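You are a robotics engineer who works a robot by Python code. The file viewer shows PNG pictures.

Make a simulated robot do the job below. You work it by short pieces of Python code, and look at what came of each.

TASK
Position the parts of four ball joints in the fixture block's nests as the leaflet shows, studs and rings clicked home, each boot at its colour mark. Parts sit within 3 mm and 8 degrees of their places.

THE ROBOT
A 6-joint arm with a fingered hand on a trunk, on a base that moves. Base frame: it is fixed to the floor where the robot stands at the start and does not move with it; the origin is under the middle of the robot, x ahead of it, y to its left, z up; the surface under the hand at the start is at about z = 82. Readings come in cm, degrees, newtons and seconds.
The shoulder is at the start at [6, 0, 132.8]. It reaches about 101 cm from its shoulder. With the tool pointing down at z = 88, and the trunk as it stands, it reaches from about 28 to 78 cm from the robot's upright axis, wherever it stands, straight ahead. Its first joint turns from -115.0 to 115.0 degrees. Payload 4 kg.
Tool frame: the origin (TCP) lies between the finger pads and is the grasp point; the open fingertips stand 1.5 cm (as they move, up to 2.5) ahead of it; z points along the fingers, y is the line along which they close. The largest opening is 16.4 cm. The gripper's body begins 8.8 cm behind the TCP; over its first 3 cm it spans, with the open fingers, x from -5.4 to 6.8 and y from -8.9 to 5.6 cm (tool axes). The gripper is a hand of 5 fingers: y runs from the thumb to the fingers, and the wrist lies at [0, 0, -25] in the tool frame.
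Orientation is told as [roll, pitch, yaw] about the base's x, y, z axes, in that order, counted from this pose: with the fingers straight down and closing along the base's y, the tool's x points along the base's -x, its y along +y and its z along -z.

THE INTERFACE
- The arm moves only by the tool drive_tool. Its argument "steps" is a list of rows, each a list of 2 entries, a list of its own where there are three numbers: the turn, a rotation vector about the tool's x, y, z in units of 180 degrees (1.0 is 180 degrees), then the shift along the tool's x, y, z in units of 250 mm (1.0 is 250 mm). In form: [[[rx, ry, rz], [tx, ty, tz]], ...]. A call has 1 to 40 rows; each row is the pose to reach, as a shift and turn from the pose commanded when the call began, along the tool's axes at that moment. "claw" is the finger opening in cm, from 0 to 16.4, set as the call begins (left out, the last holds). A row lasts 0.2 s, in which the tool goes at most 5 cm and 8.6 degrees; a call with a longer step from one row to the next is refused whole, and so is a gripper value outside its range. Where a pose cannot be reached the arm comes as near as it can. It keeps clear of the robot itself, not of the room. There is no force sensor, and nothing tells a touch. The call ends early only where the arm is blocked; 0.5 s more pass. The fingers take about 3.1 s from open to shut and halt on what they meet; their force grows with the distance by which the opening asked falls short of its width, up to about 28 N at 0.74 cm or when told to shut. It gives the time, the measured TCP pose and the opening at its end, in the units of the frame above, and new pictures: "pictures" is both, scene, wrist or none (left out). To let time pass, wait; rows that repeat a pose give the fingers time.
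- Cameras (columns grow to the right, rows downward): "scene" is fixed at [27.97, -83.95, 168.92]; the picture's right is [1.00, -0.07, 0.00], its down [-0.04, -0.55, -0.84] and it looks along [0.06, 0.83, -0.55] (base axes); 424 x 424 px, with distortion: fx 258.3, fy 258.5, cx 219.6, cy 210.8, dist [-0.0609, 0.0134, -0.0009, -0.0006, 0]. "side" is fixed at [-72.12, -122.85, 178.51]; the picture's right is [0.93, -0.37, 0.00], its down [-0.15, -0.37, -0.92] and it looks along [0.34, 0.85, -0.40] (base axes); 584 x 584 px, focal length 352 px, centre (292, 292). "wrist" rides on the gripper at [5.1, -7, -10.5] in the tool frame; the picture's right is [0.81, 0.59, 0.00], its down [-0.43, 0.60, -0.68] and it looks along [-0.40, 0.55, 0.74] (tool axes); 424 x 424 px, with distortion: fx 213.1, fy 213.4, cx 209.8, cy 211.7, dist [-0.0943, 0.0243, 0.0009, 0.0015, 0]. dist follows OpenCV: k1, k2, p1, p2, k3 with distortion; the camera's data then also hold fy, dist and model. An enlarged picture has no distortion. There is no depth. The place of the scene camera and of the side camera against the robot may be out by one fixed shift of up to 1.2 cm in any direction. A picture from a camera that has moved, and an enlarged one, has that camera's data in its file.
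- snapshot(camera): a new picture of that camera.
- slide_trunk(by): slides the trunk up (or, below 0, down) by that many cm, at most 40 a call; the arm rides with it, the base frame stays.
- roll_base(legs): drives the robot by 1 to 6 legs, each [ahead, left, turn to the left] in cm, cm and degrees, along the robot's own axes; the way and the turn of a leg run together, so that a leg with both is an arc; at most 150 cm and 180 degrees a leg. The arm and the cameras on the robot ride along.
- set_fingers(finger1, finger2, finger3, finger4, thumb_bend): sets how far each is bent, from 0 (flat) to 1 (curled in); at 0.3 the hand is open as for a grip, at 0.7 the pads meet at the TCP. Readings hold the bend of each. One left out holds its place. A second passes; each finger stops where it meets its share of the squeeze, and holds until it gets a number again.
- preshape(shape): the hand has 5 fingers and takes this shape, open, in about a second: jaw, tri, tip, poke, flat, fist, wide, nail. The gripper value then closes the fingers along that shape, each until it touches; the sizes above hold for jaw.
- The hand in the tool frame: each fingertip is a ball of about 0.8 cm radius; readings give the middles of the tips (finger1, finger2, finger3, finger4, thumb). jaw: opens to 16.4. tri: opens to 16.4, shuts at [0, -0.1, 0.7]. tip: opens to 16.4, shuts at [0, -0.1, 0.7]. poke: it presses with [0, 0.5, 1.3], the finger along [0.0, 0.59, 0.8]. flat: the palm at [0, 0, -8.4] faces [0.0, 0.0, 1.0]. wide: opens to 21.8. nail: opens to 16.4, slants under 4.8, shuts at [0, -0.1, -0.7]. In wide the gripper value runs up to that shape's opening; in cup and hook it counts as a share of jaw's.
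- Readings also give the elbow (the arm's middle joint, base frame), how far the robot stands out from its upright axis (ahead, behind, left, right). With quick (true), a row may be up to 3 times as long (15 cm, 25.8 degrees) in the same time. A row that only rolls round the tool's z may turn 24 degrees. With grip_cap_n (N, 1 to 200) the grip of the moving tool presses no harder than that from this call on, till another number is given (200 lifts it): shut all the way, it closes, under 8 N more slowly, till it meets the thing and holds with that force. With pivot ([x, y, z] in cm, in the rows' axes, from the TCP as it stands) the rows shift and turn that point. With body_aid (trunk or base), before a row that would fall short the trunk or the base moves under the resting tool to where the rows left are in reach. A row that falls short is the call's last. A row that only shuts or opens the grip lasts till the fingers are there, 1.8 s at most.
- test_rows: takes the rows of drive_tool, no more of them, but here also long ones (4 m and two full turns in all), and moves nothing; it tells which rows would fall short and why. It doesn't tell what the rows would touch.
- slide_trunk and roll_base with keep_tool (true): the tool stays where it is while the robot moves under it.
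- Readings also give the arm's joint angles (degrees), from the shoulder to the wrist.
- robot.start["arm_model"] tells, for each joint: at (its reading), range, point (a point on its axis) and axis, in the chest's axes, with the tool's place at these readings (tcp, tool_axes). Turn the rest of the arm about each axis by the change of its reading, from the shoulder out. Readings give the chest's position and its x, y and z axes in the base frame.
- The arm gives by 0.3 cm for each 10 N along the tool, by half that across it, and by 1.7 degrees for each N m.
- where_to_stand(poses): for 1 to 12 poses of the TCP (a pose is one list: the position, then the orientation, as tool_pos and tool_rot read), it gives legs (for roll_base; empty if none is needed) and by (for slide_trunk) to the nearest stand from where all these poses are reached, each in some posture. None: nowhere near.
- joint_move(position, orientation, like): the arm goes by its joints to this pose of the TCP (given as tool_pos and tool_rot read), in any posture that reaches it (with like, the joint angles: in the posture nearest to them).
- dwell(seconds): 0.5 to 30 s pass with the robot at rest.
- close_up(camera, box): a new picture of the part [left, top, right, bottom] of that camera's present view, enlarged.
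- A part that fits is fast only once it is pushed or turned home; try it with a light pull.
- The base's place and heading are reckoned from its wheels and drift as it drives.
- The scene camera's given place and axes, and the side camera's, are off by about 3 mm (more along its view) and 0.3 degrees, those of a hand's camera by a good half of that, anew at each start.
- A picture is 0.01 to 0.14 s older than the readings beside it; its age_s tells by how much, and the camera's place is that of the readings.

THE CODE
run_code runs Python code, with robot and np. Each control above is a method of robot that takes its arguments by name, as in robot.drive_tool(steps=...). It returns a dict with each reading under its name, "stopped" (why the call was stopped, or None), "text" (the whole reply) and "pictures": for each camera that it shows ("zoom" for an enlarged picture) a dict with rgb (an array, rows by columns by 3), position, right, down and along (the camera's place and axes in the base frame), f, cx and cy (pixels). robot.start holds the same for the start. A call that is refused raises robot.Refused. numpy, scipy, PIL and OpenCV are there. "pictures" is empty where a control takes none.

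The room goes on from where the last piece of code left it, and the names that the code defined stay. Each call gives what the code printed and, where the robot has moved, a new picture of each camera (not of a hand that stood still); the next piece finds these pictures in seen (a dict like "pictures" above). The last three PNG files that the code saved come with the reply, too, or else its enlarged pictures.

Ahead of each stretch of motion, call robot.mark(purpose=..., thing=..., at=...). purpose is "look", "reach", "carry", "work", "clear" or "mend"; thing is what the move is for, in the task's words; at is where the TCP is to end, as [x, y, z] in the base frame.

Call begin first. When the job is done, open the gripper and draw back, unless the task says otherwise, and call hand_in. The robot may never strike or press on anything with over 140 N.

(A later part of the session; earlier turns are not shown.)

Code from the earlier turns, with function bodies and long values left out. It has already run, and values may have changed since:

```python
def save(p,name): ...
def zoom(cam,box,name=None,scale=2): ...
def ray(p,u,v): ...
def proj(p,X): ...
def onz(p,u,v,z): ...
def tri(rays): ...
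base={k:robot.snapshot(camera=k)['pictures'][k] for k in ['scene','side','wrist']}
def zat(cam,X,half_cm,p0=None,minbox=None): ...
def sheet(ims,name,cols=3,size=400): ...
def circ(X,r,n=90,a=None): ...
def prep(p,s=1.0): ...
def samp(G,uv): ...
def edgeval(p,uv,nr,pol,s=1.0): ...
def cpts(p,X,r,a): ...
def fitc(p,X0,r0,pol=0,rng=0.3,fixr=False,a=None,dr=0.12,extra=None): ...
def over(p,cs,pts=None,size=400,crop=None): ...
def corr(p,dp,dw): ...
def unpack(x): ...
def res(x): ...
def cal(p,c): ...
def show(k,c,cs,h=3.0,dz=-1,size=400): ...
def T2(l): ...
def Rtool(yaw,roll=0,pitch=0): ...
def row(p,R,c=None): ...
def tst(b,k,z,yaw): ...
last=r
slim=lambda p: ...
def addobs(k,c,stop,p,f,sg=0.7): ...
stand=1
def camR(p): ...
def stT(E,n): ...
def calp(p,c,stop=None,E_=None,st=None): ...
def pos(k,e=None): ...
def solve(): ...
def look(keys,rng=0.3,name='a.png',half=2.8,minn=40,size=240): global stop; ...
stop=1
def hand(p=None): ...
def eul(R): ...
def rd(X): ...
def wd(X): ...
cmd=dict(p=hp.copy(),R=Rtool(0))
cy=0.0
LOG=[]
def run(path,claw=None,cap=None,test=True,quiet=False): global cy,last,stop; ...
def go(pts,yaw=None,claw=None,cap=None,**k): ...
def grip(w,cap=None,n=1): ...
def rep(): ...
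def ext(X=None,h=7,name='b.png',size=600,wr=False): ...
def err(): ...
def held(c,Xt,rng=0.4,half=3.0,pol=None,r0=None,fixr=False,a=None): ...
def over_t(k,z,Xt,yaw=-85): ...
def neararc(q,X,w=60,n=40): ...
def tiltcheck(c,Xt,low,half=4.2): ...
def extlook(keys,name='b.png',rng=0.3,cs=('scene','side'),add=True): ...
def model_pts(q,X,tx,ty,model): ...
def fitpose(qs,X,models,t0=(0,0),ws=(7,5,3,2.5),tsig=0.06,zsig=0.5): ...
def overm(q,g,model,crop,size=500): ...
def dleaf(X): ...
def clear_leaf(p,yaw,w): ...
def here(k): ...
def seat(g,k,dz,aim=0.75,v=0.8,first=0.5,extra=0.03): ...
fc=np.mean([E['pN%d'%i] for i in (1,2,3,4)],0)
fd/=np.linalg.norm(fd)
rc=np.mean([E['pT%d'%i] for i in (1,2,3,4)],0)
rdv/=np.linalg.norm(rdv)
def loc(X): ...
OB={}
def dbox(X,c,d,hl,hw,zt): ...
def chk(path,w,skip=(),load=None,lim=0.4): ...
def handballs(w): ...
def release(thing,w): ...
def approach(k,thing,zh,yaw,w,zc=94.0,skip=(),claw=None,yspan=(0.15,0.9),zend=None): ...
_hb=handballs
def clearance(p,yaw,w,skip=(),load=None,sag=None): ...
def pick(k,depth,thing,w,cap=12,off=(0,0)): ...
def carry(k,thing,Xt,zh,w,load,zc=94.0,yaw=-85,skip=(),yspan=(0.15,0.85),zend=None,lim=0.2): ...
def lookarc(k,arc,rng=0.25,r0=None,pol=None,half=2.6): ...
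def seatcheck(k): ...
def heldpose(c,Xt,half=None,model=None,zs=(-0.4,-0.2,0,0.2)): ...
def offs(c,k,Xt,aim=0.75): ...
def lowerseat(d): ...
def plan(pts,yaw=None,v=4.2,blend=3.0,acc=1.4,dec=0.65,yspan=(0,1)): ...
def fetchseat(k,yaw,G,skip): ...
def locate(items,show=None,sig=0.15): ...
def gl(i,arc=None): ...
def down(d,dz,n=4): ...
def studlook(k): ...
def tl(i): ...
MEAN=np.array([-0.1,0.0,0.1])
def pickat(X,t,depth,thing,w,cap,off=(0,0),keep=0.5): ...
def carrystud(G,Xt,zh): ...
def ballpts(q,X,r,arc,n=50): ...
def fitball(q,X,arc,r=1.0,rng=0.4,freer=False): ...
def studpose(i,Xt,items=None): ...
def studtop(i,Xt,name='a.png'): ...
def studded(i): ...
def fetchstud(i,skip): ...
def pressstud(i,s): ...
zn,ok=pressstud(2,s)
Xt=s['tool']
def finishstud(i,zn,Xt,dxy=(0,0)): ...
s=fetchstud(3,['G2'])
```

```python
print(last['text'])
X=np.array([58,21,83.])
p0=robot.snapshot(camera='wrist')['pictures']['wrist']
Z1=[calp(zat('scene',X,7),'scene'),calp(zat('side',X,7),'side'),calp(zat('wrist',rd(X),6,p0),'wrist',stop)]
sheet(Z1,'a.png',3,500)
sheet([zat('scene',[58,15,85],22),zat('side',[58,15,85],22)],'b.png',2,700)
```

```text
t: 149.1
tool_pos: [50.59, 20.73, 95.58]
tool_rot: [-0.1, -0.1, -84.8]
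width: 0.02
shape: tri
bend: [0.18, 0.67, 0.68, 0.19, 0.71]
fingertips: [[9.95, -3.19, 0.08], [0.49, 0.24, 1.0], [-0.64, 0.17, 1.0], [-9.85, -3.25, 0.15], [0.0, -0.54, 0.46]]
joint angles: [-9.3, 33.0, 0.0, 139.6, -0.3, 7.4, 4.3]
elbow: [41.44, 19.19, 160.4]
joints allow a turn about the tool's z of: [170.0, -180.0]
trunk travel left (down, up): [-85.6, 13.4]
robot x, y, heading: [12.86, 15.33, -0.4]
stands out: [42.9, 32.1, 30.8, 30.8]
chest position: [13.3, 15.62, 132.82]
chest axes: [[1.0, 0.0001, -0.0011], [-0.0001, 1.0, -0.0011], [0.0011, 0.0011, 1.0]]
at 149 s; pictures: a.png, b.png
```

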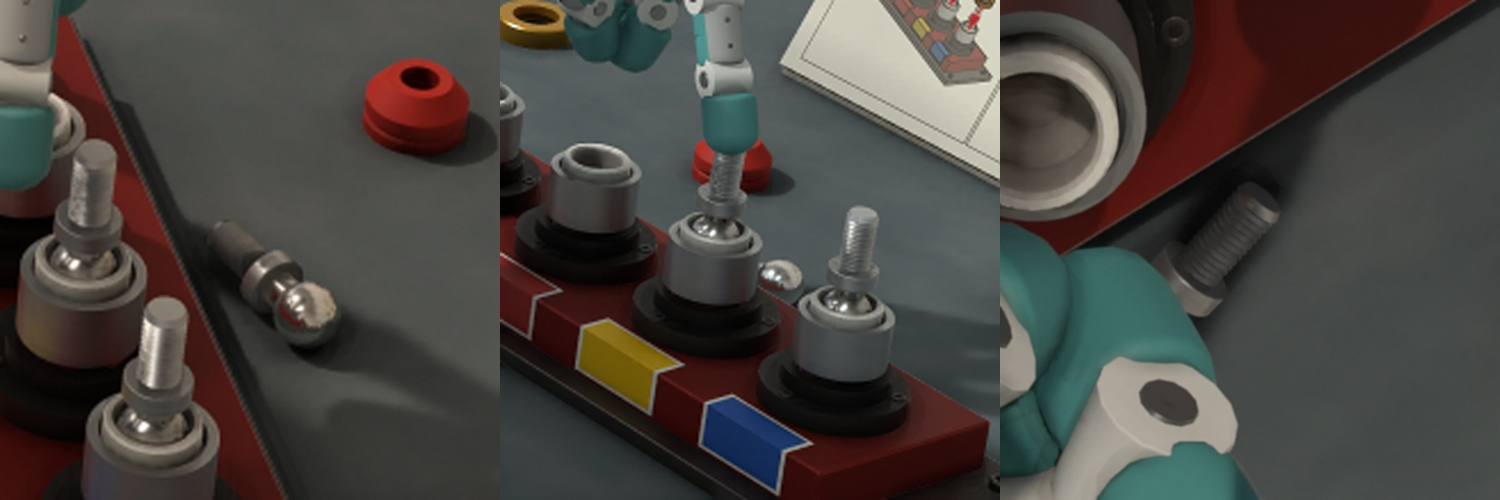

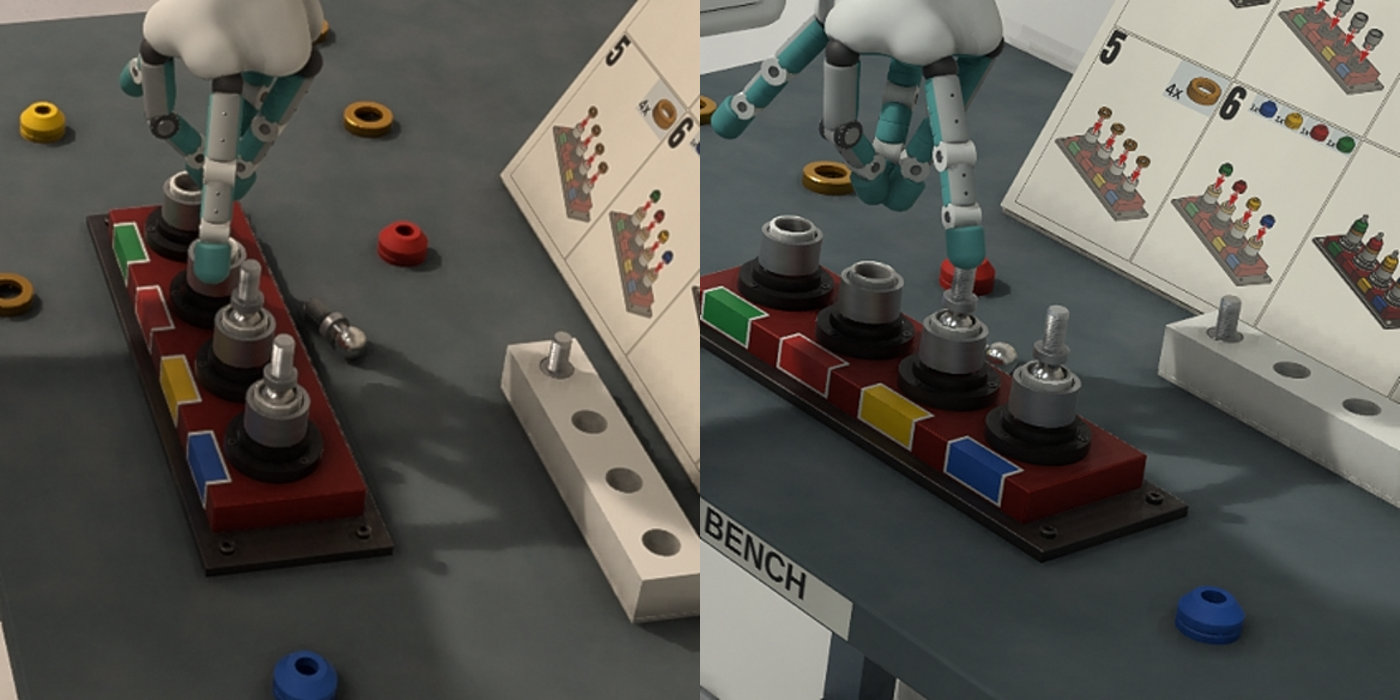

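```python
k=[p['rgb'].shape[0]/500 for p in Z1]
Bq,e=tri([ray(Z1[0],306*k[0],315*k[0]),ray(Z1[1],280*k[1],276*k[1])]); print('ball',Bq,e,loc(Bq))
Eq,e=tri([ray(Z1[0],219*k[0],234*k[0]),ray(Z1[2],256*k[2],204*k[2])]); print('end',Eq,e,loc(Eq))
bs=fitball(calp(zat('scene',Bq,3),'scene'),Bq,(-120,120),rng=0.3); qsc=calp(zat('scene',Bq,4),'scene'); Bq=onz(qsc,*proj(qsc,bs['X']),83.25); print(Bq,bs['n'])
u=(Eq-Bq); print(np.linalg.norm(u),np.degrees(np.arctan2(u[1],u[0]))); u/=np.linalg.norm(u)
def axpts(B,u): return np.array([B+u*s for s in (0,1.6,2.1,3.25,4.4)])
qw=calp(zat('wrist',rd(Bq+u*3),3,p0),'wrist',stop)
sheet([over(q,[],proj(q,axpts(Bq,u)),600,(Bq+u*2.2,4)) for q in (qsc,qw)],'a.png',2,600)
for s_ in (0,1.85,3.25): print(s_,loc(Bq+u*s_))
```

```text
ball [58.84 17.88 83.53] [0.13, 0.13] [ 8.3   0.35 83.53]
end [57.02 21.87 83.4 ] [0.01, 0.01] [ 6.85  4.49 83.4 ]
[58.96 18.1  83.25] 36
4.243652496691884 117.16886808954955
0 [ 8.44  0.56 83.25]
1.85 [ 7.75  2.27 83.32]
3.25 [ 7.22  3.57 83.37]
at 149 s; pictures: a.png
```

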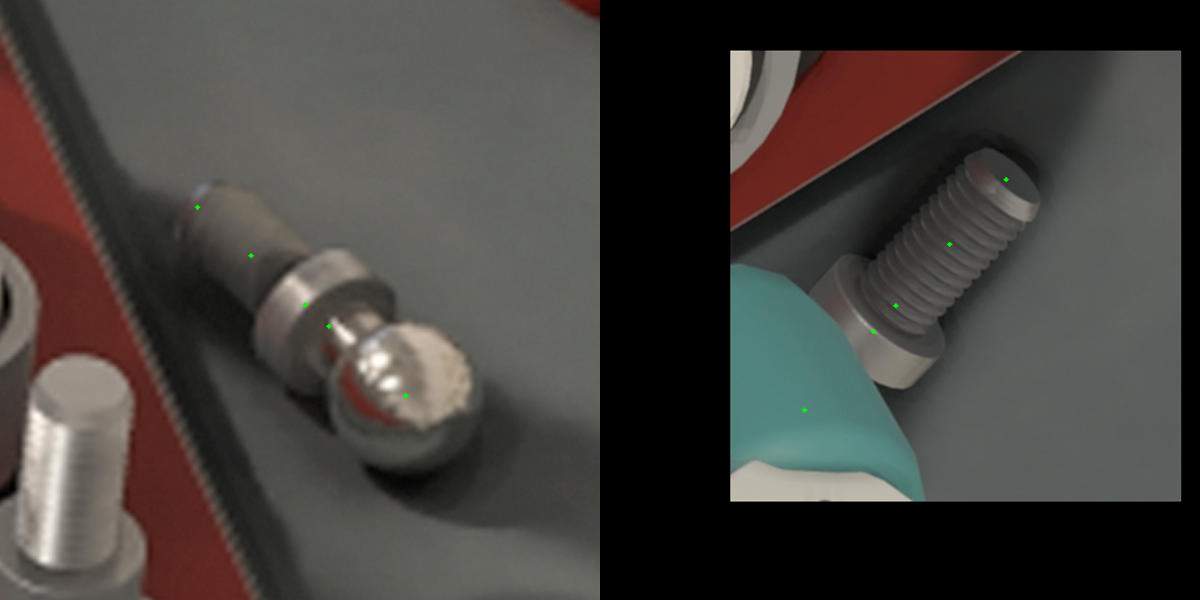

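```python
ct=np.zeros(2)
def RT(y,tl=(0,0)): return Rtool(y,tl[0],tl[1])
def run(path,claw=None,cap=None,test=True,quiet=False):
    global cy,stop,last,ct
    path=[(q[0],q[1],np.array(q[2],float) if len(q)>2 else ct) for q in path]
    rows=[row(p,RT(y,tl)) for p,y,tl in path]
    if test and len(rows)>1:
        t=robot.test_rows(steps=rows)['text']
        if not t.startswith('every row'): raise Exception(t)
    kw={}
    if claw is not None: kw['claw']=claw
    if cap is not None: kw['grip_cap_n']=cap
    r=robot.drive_tool(steps=rows,**kw); last=r; stop+=1
    cmd['p']=np.array(path[-1][0],float); cy=path[-1][1]; ct=path[-1][2]; cmd['R']=RT(cy,ct)
    hp,hR=hand(); LOG.append((cmd['p'].copy(),cy,hp,hR,np.array(r['tool_pos']),r['tool_rot']))
    print('t',r['t'],'n',len(rows),'cmd',cmd['p'],'err',hp-cmd['p'],'rot',eul(hR),'w',r['width'],'STOP %s'%r['stopped'] if r['stopped'] else '')
    return r
def tilted(path,tl):
    n=len(path); return [(q[0],q[1],ct+(np.array(tl)-ct)*min(1,(i+1)/max(1,n-1))) for i,q in enumerate(path)]
def clearance(p,yaw,w,skip=(),load=None,sag=None,tl=(0,0),allv=False):
    B=_hb(w); sag=bool(load) if sag is None else sag
    if not sag: B=np.delete(B,list(range(75,85))+list(range(100,110)),0)
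    if load: B=np.r_[B,[[0,0,load[1]-load[0]*0.6,load[0]]]]
    X=wd(p)+B[:,:3]@RT(yaw,tl).T; D={'leaf':dleaf(X),'plate':dbox(X,fc,fd,17,5.45,82.85),'block':dbox(X,fc,fd,14.6,4.3,85.23),'rack':dbox(X,rc,rdv,10,2.25,85.55)}
    for k,l in OB.items():
        D[k]=np.min([np.hypot(np.maximum(np.hypot(X[:,0]-x,X[:,1]-y)-r,0),np.maximum(X[:,2]-z1,0)) for x,y,r,z0,z1 in l],0)
    v=sorted((round(float((d-B[:,3]).min()),2),k) for k,d in D.items() if k not in skip)
    return v[:3] if allv else v[0]
def chk(path,w,skip=(),load=None,lim=0.4,sag=None):
    pts=[(cmd['p'],cy,ct)]+[(q[0],q[1],np.array(q[2]) if len(q)>2 else ct) for q in path]; c=[]
    for (a,ya,ta),(b,yb,tb) in zip(pts[:-1],pts[1:]): c+=[clearance(a+(b-a)*t,ya+(yb-ya)*t,w,skip,load,sag,ta+(tb-ta)*t) for t in (.33,.66,1)]
    print('least clearance',min(c),'at',c.index(min(c))//3,'of',len(path)); assert min(c)[0]>=lim; return path
tl=(-10,0); R=RT(-85,tl); print(R[:,2])
G0=rd(Bq)+[0.2,0,0.25]-R@[0,0,0.65]
print(G0,clearance(G0,-85,3.0,sag=True,tl=tl,allv=True),[G0+R@[2.3*np.cos(a),2.3*np.sin(a),0.65] for a in np.radians([54,126,-90])])
p=cmd['p'].copy(); H=G0+[0.1,0,3.2]
path=chk(tilted(plan([[H[0],H[1],p[2]+0.3],H],-85,blend=3),tl),3.0,sag=True)
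robot.mark(purpose='mend',thing='dropped stud',at=G0.tolist())
run(path,claw=3.0,cap=5)
p0=robot.snapshot(camera='wrist')['pictures']['wrist']; qw=calp(zat('wrist',rd(Bq+u*1.5),4,p0),'wrist',None,st=0)
bw=fitball(qw,rd(Bq),(-170,170),rng=0.4); print(bw['X'],rd(Bq),bw['n'],onz(qw,*proj(qw,bw['X']),83.25))
sheet([over(qw,[],bw['pts'],600,(rd(Bq+u*1.5),4)),zat('scene',Bq+[0,0,2],7)],'a.png',2,600)
```

```text
[-0.17 -0.02 -0.98]
[59.63 18.56 84.14] [(0.07, 'block'), (0.24, 'plate'), (1.35, 'N1')] [array([61.22, 20.05, 83.18]), array([61.46, 17.36, 83.18]), array([57.26, 18.35, 83.9 ])]
least clearance (1.46, 'G2') at 1 of 9
t 151.4 n 9 cmd [59.73 18.56 87.34] err [-0.1   0.04  0.21] rot [ -9.93  -0.29 -84.84] w 3.11 
[59.25 18.61 83.21] [59.31 18.55 83.25] 35 [59.24 18.62 83.25]
at 151 s; pictures: scene, wrist, side, a.png
```

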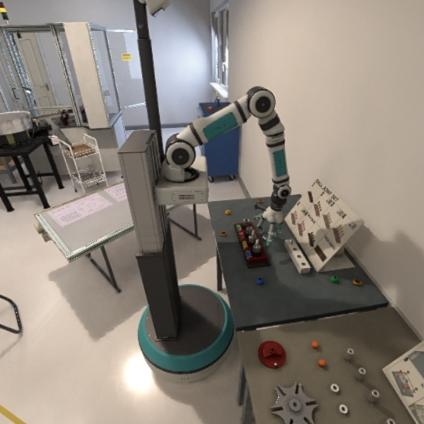

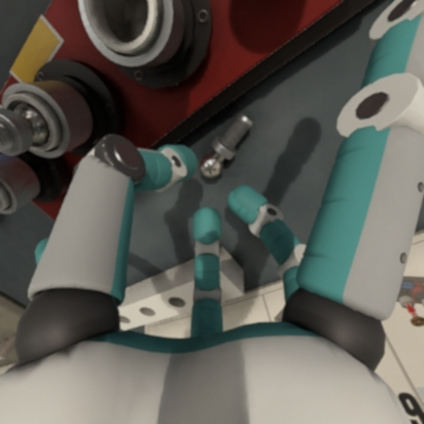

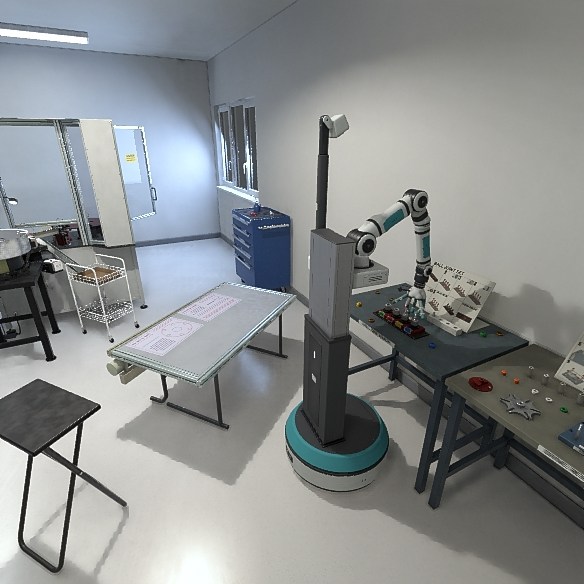

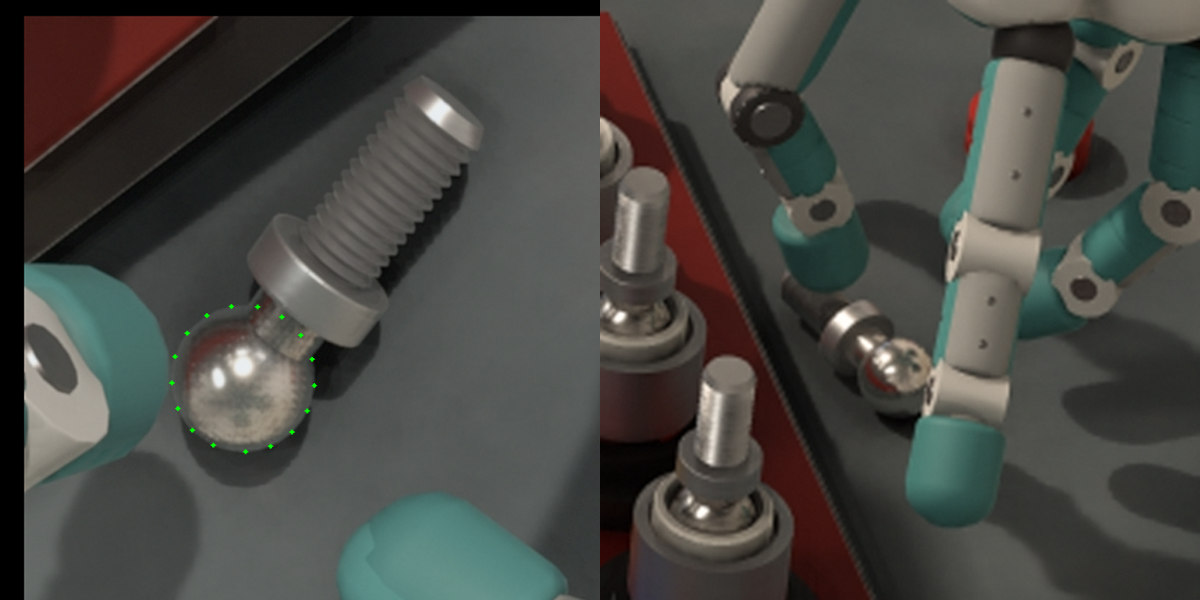

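```python
G0=np.array([59.27,18.59,83.25])+[0.2,0,0.22]-R@[0,0,0.65]; tg=G0-np.array([-0.1,0.02,0.1])
robot.mark(purpose='mend',thing='dropped stud',at=G0.tolist())
go([tg+[0,0,1.5],tg],v=1.2)
r=grip(0,cap=5); print(r['fingertips'])
if r['width']>2.2: r=grip(0,cap=5); print(r['fingertips'])
p0=robot.snapshot(camera='wrist')['pictures']['wrist']
sheet([zat('wrist',rd(Bq+u*1.5),4,p0),zat('scene',Bq+[0,0,2],6)],'a.png',2,600)
```

```text
t 152.7 n 5 cmd [59.68 18.58 84.01] err [-0.26  0.16 -0.07] rot [ -9.88  -0.24 -84.8 ] w 3.11 
t 154.2 n 1 cmd [59.68 18.58 84.01] err [-0.23  0.15 -0.03] rot [ -9.85  -0.23 -84.81] w 1.39 
[[10.52, -3.43, -0.44], [0.89, 1.2, 0.69], [-1.04, 1.41, 0.72], [-10.51, -3.38, -0.49], [0.08, -1.36, 0.68]]
at 154 s; pictures: scene, wrist, side, a.png
```

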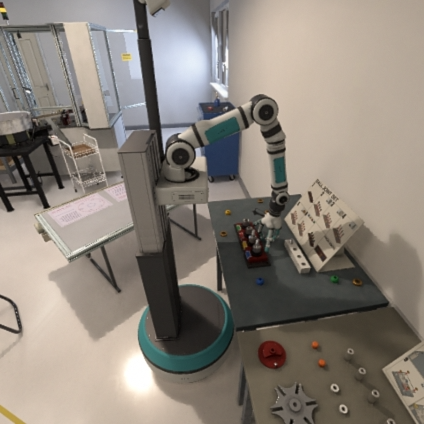

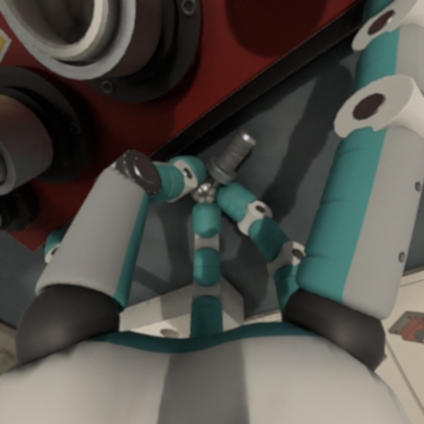

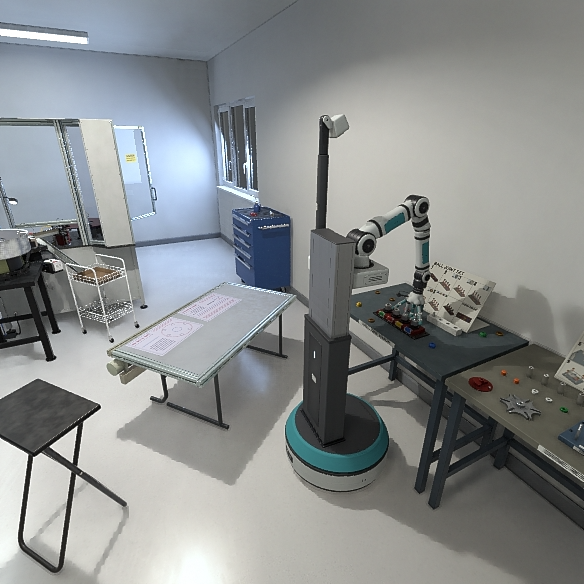

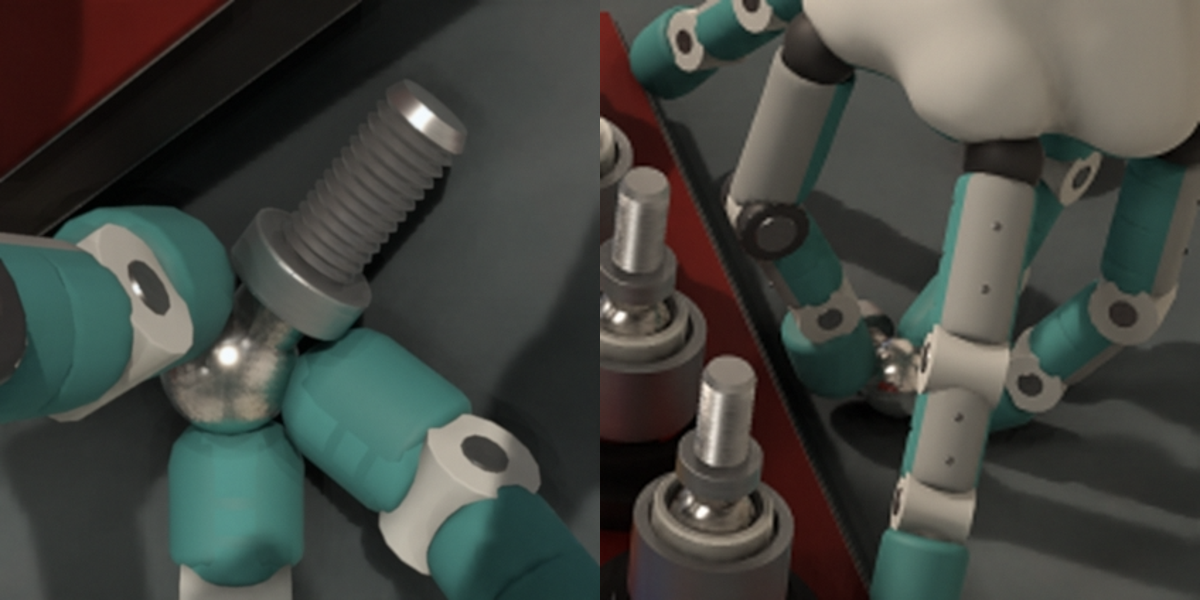

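```python
p=cmd['p'].copy(); d=np.array([4.6,0.2,0])
path=[(p+d*a+[0,0,h],-85-17*b) for a,b,h in [(0,0,0.2),(0.06,0,0.35),(0.2,0.03,0.4),(0.38,0.15,0.4),(0.56,0.33,0.4),(0.73,0.55,0.4),(0.87,0.77,0.4),(0.96,0.93,0.35),(1,1,0.2),(1,1,0.03)]]
chk(path,1.8,sag=True,lim=0.0); chk(path,1.8,sag=False,lim=0.0)
robot.mark(purpose='mend',thing='dropped stud',at=(p+d).tolist())
r=run(path); print(r['fingertips'])
p0=robot.snapshot(camera='wrist')['pictures']['wrist']; Bn=Bq+d
sheet([zat('wrist',rd(Bn+[0,1.5,0]),4,p0),zat('scene',Bn+[0,0,2],6)],'a.png',2,600)
```

```text
least clearance (-0.64, 'Br') at 9 of 10
Traceback (most recent call last):
  File "code69", line 4, in <module>
    chk(path,1.8,sag=True,lim=0.0); chk(path,1.8,sag=False,lim=0.0)
    ~~~^^^^^^^^^^^^^^^^^^^^^^^^^^^
  File "code67", line 33, in chk
    print('least clearance',min(c),'at',c.index(min(c))//3,'of',len(path)); assert min(c)[0]>=lim; return path
                                                                                   ^^^^^^^^^^^^^^
AssertionError
at 154 s; pictures: none, as the robot has not moved
```

```python
resu=[]
for dx in np.arange(2.5,5.1,0.5):
  for dy in (-3,-2,-1,0):
    for rot in (-22,-17,-12,-7):
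        q=p+[dx,dy,0]; c=[clearance(q,-85+rot,w_,sag=sg,tl=ct) for w_,sg in ((1.8,True),(3.0,False))]
        B=rd(Bq)+[dx,dy,0]; a=np.radians(116+rot); uu=np.array([np.cos(a),np.sin(a),0]); yw=116+rot-180
        for th in (0,25,50,90):
            q=B+3.3*(uu*np.cos(np.radians(th))+[0,0,np.sin(np.radians(th))])+[0,0,0.6]
            c+=[clearance(q,yw,2.6 if th==0 else 1.2,sag=sg) for sg in (True,False)]
        resu.append((min(c),dx,dy,rot))
resu.sort(reverse=True); print(resu[:8])
```

```text
[((0.33, 'block'), np.float64(3.5), -1, -17), ((0.3, 'rack'), np.float64(3.5), 0, -17), ((0.25, 'block'), np.float64(3.0), 0, -12), ((0.24, 'block'), np.float64(3.5), -2, -17), ((0.23, 'rack'), np.float64(3.5), -3, -12), ((0.16, 'rack'), np.float64(3.5), -2, -12), ((0.16, 'block'), np.float64(3.0), -1, -12), ((0.15, 'rack'), np.float64(3.5), 0, -12)]
at 154 s; pictures: none, as the robot has not moved
```

```python
d=np.array([3.6,-0.6,0])
path=[(p+d*a+[0,0,h],-85-17*b) for a,b,h in [(0,0,0.2),(0.06,0,0.35),(0.2,0.03,0.4),(0.38,0.15,0.4),(0.56,0.33,0.4),(0.73,0.55,0.4),(0.87,0.77,0.4),(0.96,0.93,0.35),(1,1,0.2),(1,1,0.03)]]
chk(path,1.8,sag=True,lim=0.0); chk(path,1.8,sag=False,lim=0.0)
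robot.mark(purpose='mend',thing='dropped stud',at=(p+d).tolist())
r=run(path); print(r['fingertips'])
p0=robot.snapshot(camera='wrist')['pictures']['wrist']; Bn=Bq+d
sheet([zat('wrist',rd(Bn+[0,1.5,0]),4,p0),zat('scene',Bn+[0,0,2],6)],'a.png',2,600)
```

```text
least clearance (0.1, 'block') at 0 of 10
least clearance (0.1, 'block') at 0 of 10
t 156.5 n 10 cmd [63.28 17.98 84.04] err [-0.24 -0.07 -0.04] rot [  -9.84   -0.25 -101.86] w 1.47 
[[9.42, -2.94, 0.22], [0.78, 1.17, 0.63], [-1.02, 1.21, 0.67], [-9.39, -3.01, 0.29], [0.07, -1.42, 0.61]]
at 157 s; pictures: scene, wrist, side, a.png
```

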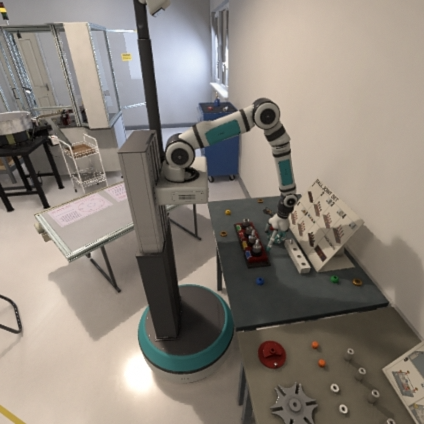

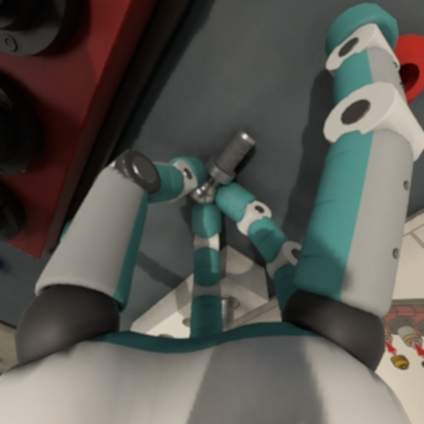

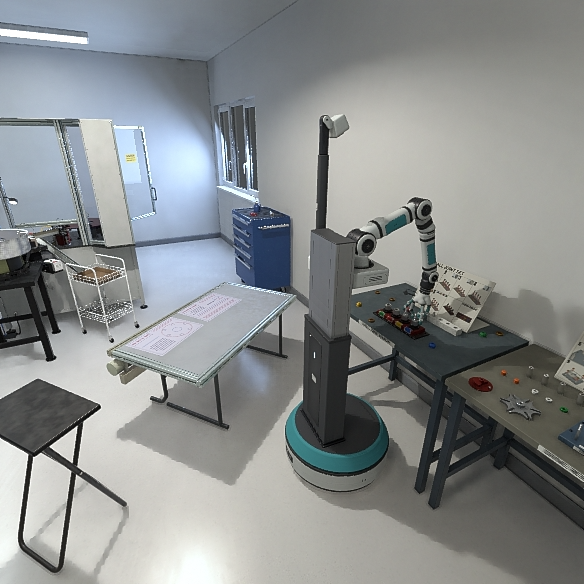

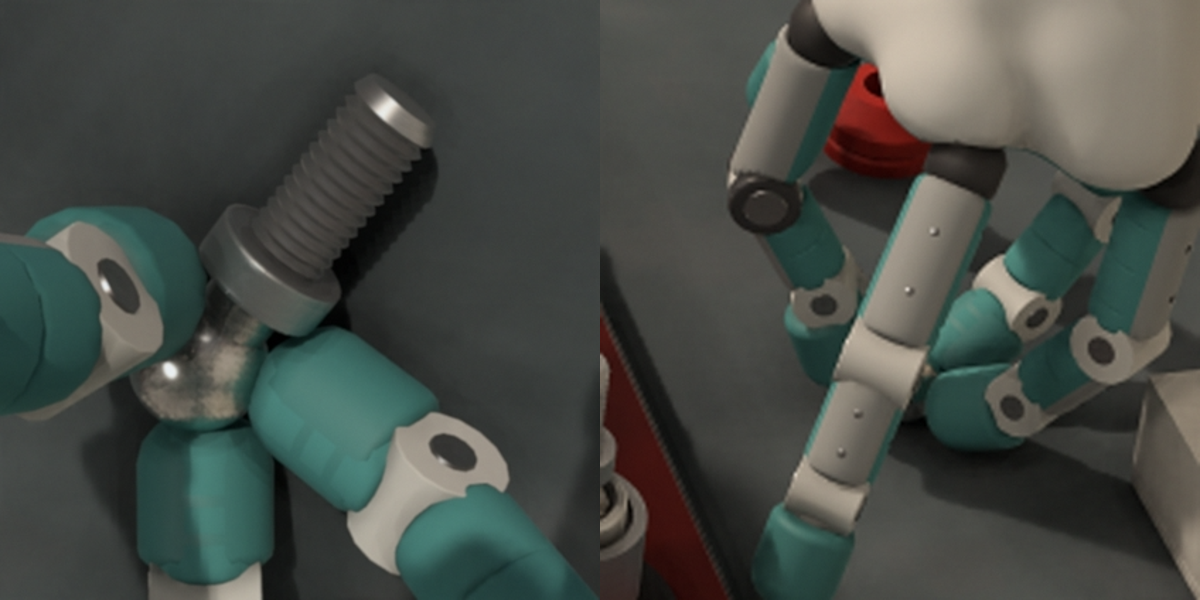

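```python
robot.mark(purpose='mend',thing='dropped stud',at=(rd(Bn)+[-0.5,3.3,0.6]).tolist())
grip(3.1)
def lying(Bg,az,name='a.png'):
    p0=robot.snapshot(camera='wrist')['pictures']['wrist']; q0=calp(p0,'wrist',None,st=0); a=np.radians(az); uu=np.array([np.cos(a),np.sin(a),0])
    q=calp(zat('wrist',Bg+uu*1.9,3.4,q0),'wrist',None,st=0); b=fitball(q,Bg,(-175,175),rng=0.6); B=onz(q,*proj(q,b['X']),83.25); best=(-1,)
    def lines(az,off):
        a=np.radians(az); uu=np.array([np.cos(a),np.sin(a),-0.025]); U=[];N=[]
        for r_,s0,s1 in ((0.58,2.5,4.2),(0.95,1.6,2.05)):
            S=B+off*np.array([-np.sin(a),np.cos(a),0])+np.linspace(s0,s1,16)[:,None]*uu
            for sg in (1,-1):
                w=np.cross(uu,S.mean(0)-q['position']); w/=np.linalg.norm(w); uv=proj(q,S+sg*r_*w); n=proj(q,S[8]+sg*w)-proj(q,S[8]); U.append(uv); N.append(np.tile(n/np.linalg.norm(n),(16,1)))
        return np.concatenate(U),np.concatenate(N)
    for az_ in np.arange(az-14,az+14,0.5):
        for off in (-0.06,0,0.06):
            U,N=lines(az_,off); s=np.sqrt(edgeval(q,U,N,0,1.5)).mean()
            if s>best[0]: best=(s,az_,off)
    a=np.radians(best[1]); uu=np.array([np.cos(a),np.sin(a),-0.025]); print('ball',B,b['n'],'azimuth',best[1:])
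    sheet([over(q,[],np.r_[b['pts'],lines(*best[1:])[0][::4],proj(q,np.array([B+uu*s for s in (3.3,4.4)]))],700,(Bg+uu*1.9,3.4))],name,1,700)
    return B,best[1],uu
B,azs,uu=lying(rd(Bn),99)
```

```text
t 158.0 n 1 cmd [63.28 17.98 84.04] err [-0.23 -0.05 -0.02] rot [  -9.8    -0.23 -101.81] w 3.11 
ball [62.77 17.85 83.25] 24 azimuth (np.float64(97.5), 0)
at 158 s; pictures: scene, wrist, side, a.png
```

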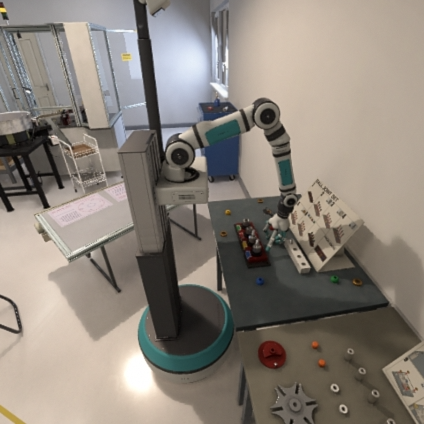

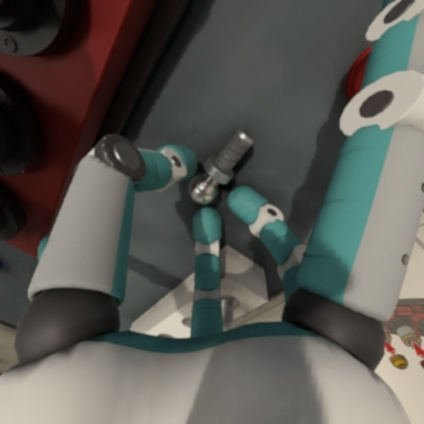

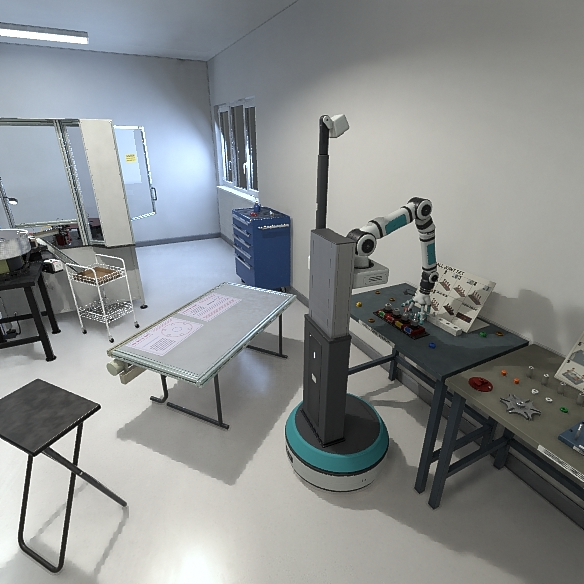

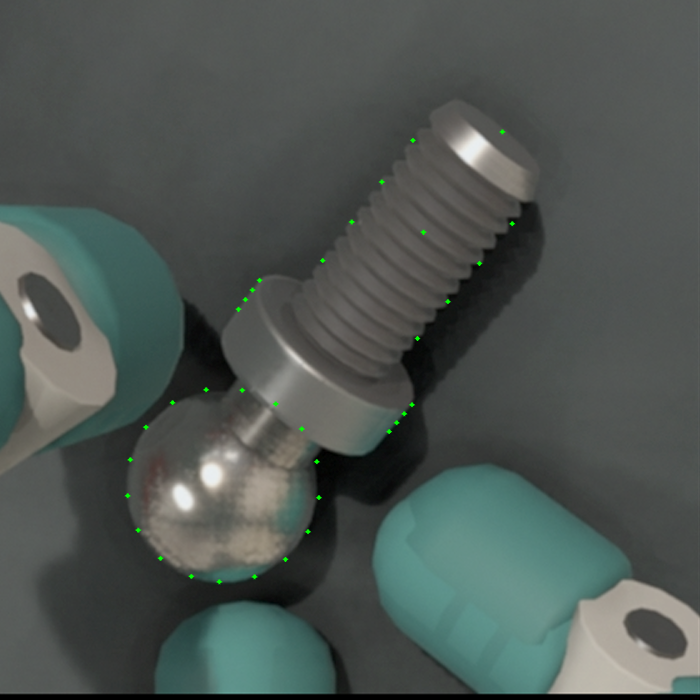

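```python
yw=azs-180; S=B+uu*3.2; G1_=S-RT(yw)@[0,-0.18,0.64]; tg=G1_-np.array([-0.2,0.0,0.02]); p=cmd['p'].copy(); print(G1_)
up=p+[0,0,2.3]; ov=np.r_[tg[:2],p[2]+2.3]; t0=ct.copy()
path=[(p+[0,0,0.8],cy,t0),(p+[0,0,1.8],cy,t0),(up+(ov-up)*0.12,cy+3,t0*0.85),(up+(ov-up)*0.4,cy+9,t0*0.55),(up+(ov-up)*0.7,cy+15,t0*0.25),(up+(ov-up)*0.93-[0,0,.1],yw,t0*0),(ov-[0,0,0.7],yw,t0*0),(tg+[0,0,1.0],yw,t0*0),(tg+[0,0,0.45],yw,t0*0),(tg+[0,0,0.12],yw,t0*0),(tg,yw,t0*0)]
chk(path,3.1,lim=0.1)
robot.mark(purpose='mend',thing='dropped stud',at=G1_.tolist())
r=run(path); print(r['fingertips'])
B2,az2,u2=lying(B,azs); hp,hR=hand(); print(hR.T@(B2+u2*3.2-hp))
sheet([zat('scene',wd(S),5),zat('side',wd(S),5)],'b.png',2,500)
```

```text
[62.53 21.04 83.81]
least clearance (0.43, 'rack') at 0 of 11
t 160.6 n 11 cmd [62.73 21.04 83.79] err [-0.14  0.04 -0.04] rot [ -0.16  -0.2  -82.51] w 3.11 
[[11.27, -3.71, -1.09], [1.28, 1.89, 0.69], [-1.38, 1.89, 0.58], [-11.34, -3.74, -1.04], [0.03, -2.34, 0.75]]
ball [62.76 17.86 83.25] 25 azimuth (np.float64(97.0), 0)
[-0.01 -0.23  0.58]
at 161 s; pictures: scene, wrist, side, a.png, b.png
```

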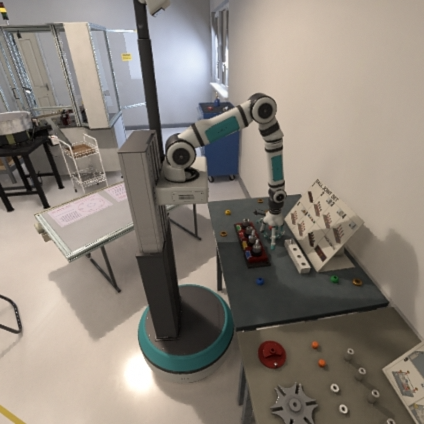

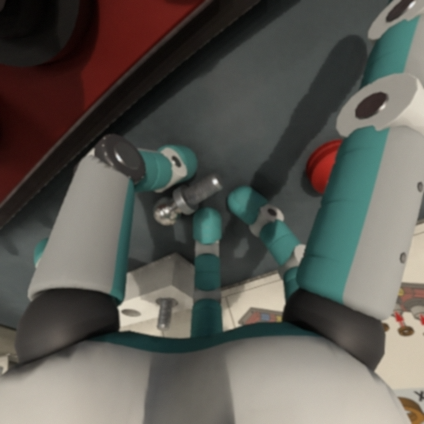

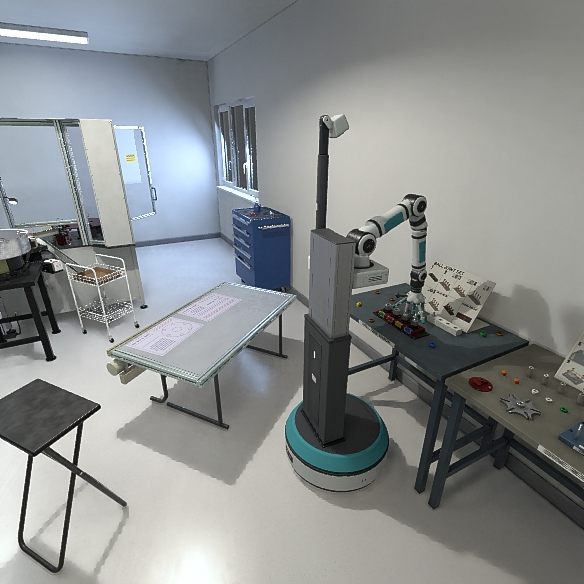

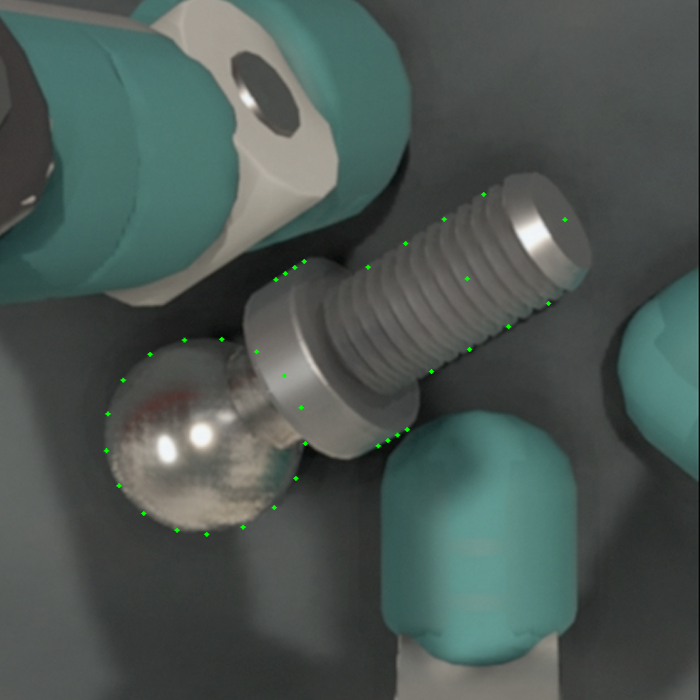

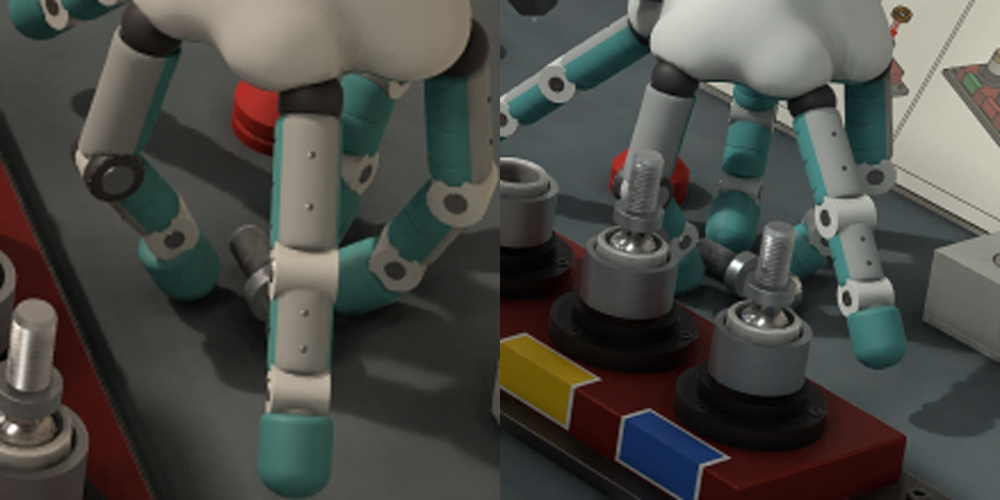

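```python
robot.mark(purpose='mend',thing='dropped stud',at=G1_.tolist())
r=grip(0,cap=1.3); print(r['fingertips'])
def view(X,name='a.png',h=3.4):
    p0=robot.snapshot(camera='wrist')['pictures']['wrist']
    sheet([zat('wrist',X,h,calp(p0,'wrist',None,st=0)),zat('scene',wd(X),h,calp(base['scene'],'scene')),zat('side',wd(X),h,calp(base['side'],'side'))],name,3,500)
view(B+uu*2)
```

```text
t 161.9 n 1 cmd [62.73 21.04 83.79] err [-0.15  0.04 -0.02] rot [ -0.17  -0.2  -82.51] w 1.16 
[[11.17, -3.66, -0.97], [0.71, 1.08, 0.69], [-0.78, 1.24, 0.6], [-11.19, -3.64, -0.89], [-0.05, -1.38, 0.71]]
at 162 s; pictures: scene, wrist, side, a.png
```

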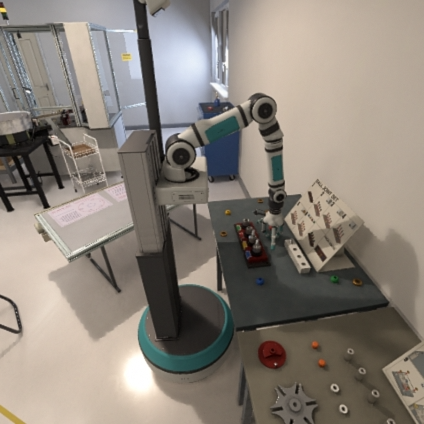

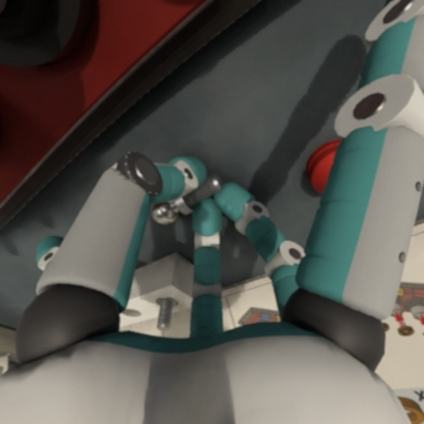

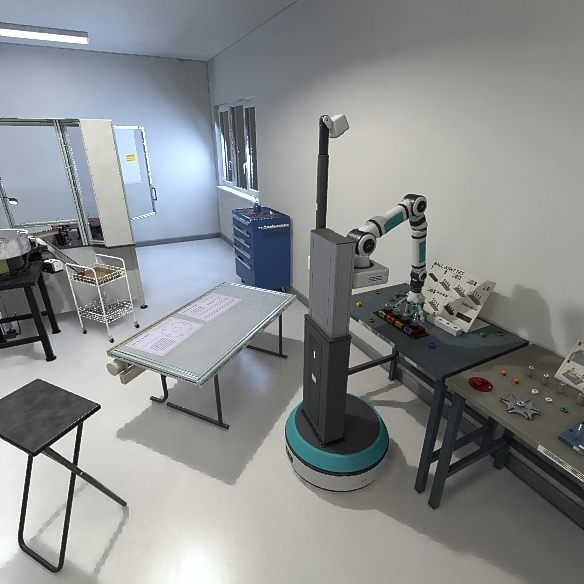

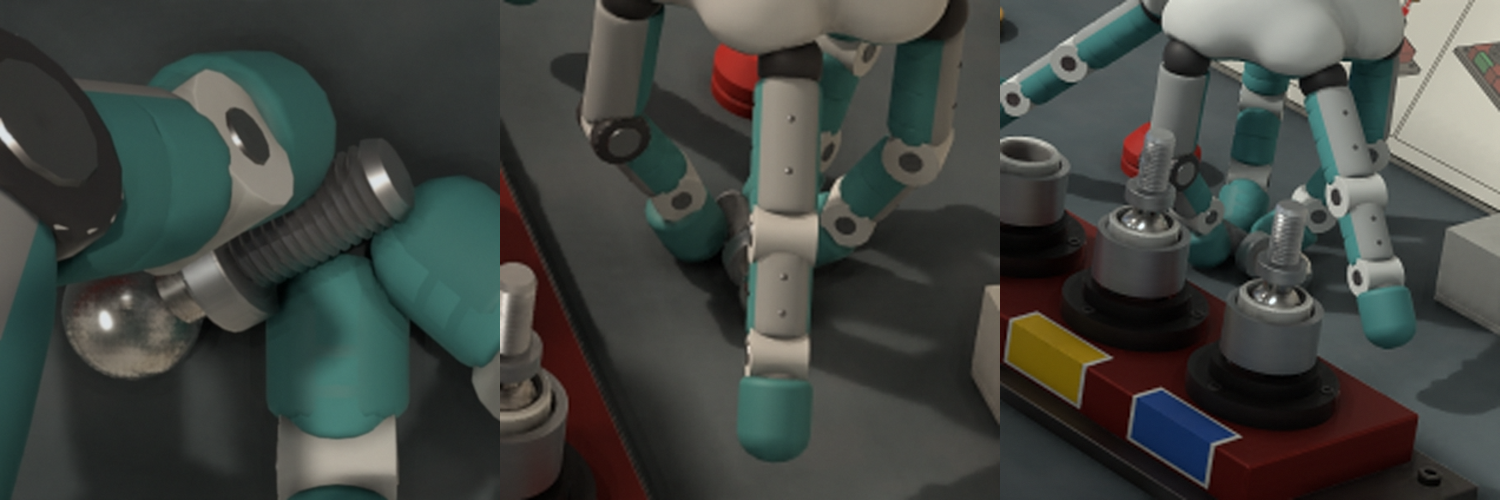

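```python
A0=cmd['p'].copy(); uh=np.r_[uu[:2],0]; uh/=np.linalg.norm(uh)
def arcp(th): a=np.radians(th); return A0+uh*(3.2*(np.cos(a)-1)-1.1*a)+[0,0,3.2*np.sin(a)]
path=[(arcp(t),cy) for t in (3,8,14,21,28,34,38,40)]; chk(path,1.2,sag=True,lim=0.1)
robot.mark(purpose='mend',thing='dropped stud',at=arcp(90).tolist())
r=run(path); print(r['fingertips'])
view(B+uh*0.5+[0,0,1.2])
```

```text
least clearance (2.17, 'plate') at 0 of 8
t 163.8 n 8 cmd [62.93 19.54 85.85] err [-0.24  0.28  0.1 ] rot [ -0.17  -0.12 -82.46] w 1.13 
[[11.13, -3.59, -0.81], [0.71, 1.08, 0.69], [-0.77, 1.15, 0.6], [-10.85, -3.48, -0.7], [-0.01, -1.3, 0.7]]
at 164 s; pictures: scene, wrist, side, a.png
```

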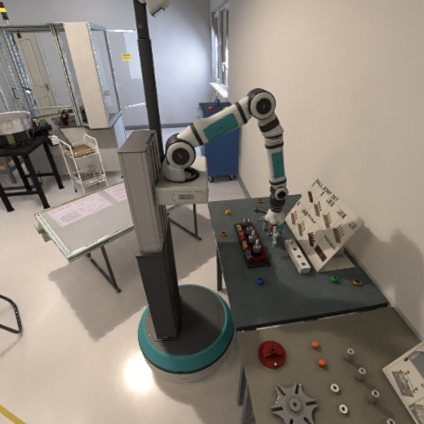

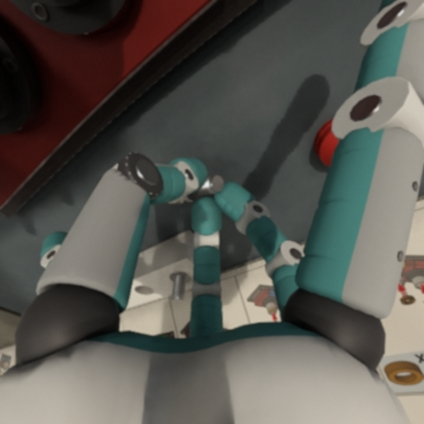

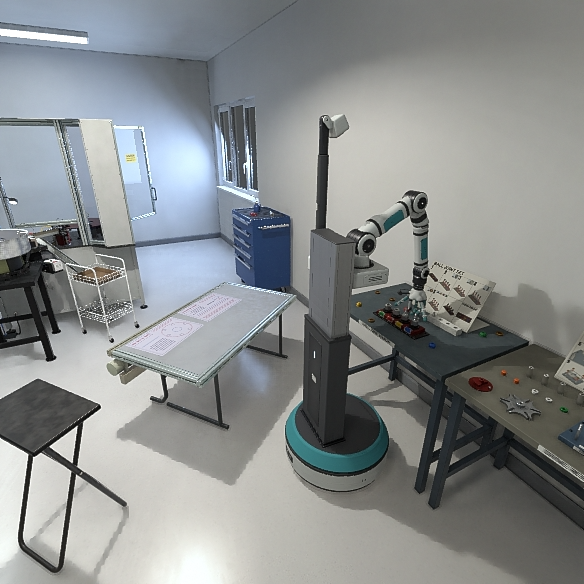

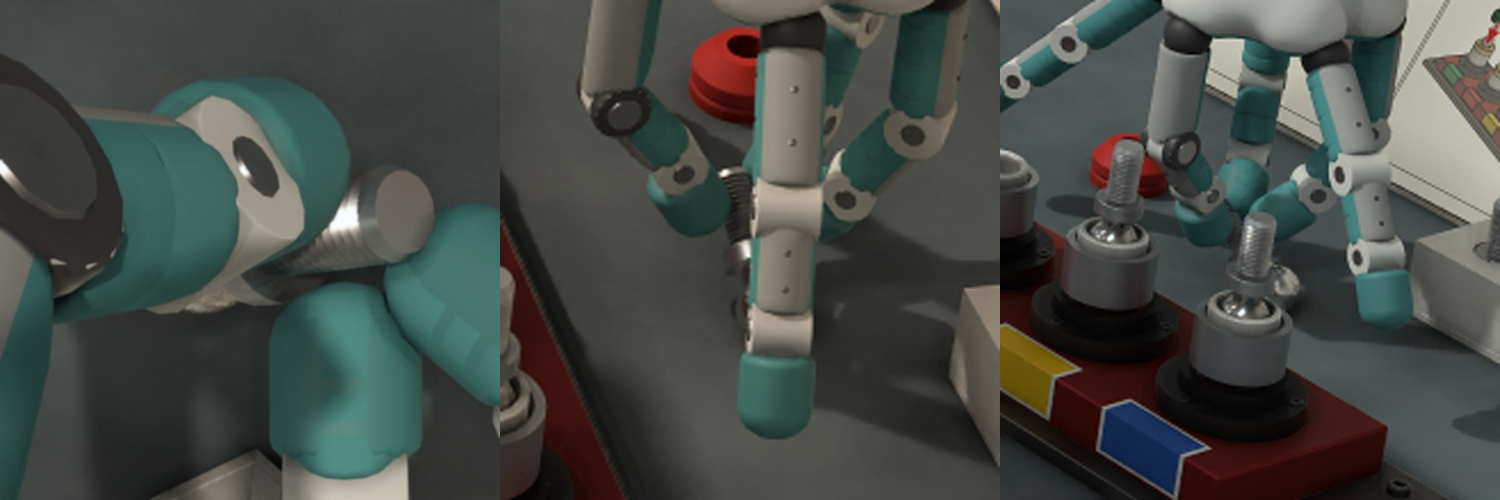

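```python
def views(X,h=3.4):
    p0=robot.snapshot(camera='wrist')['pictures']['wrist']
    return [calp(zat('wrist',X,h,calp(p0,'wrist',None,st=0)),'wrist',None,st=stand),calp(zat('scene',wd(X),h,calp(base['scene'],'scene')),'scene'),calp(zat('side',wd(X),h,calp(base['side'],'side')),'side')]
V=views(B+uh*0.5+[0,0,1.2]); k=[p['rgb'].shape[0]/500 for p in V]
hp,hR=hand(); print(hp)
for z in (85.3,85.6,85.9,86.2):
    T=onz(V[0],403*k[0],211*k[0],z); print(z,hR.T@(rd(T)-hp),proj(V[1],T)/k[1])
for z in (83.25,83.5,83.8):
    Bb=onz(V[2],277*k[2],287*k[2],z); print(z,rd(Bb),hR.T@(rd(Bb)-hp),proj(V[0],Bb)/k[0],proj(V[1],Bb)/k[1])
sheet(V,'a.png',3,500)
```

```text
[62.68 19.81 85.95]
85.3 [ 0.92 -0.03  0.65] [228.68 179.41]
85.6 [ 1.03 -0.21  0.35] [222.89 170.1 ]
85.9 [ 1.14 -0.39  0.05] [217.1  160.78]
86.2 [ 1.25 -0.56 -0.25] [211.29 151.45]
83.25 [63.19 16.97 83.25] [-2.88  0.14  2.71] [199.72 262.16] [272.05 309.77]
83.5 [62.84 16.6  83.5 ] [-3.2  -0.26  2.46] [164.28 265.27] [264.35 311.72]
83.8 [62.42 16.16 83.8 ] [-3.58 -0.73  2.16] [120.16 269.15] [255.04 314.07]
at 164 s; pictures: a.png
```

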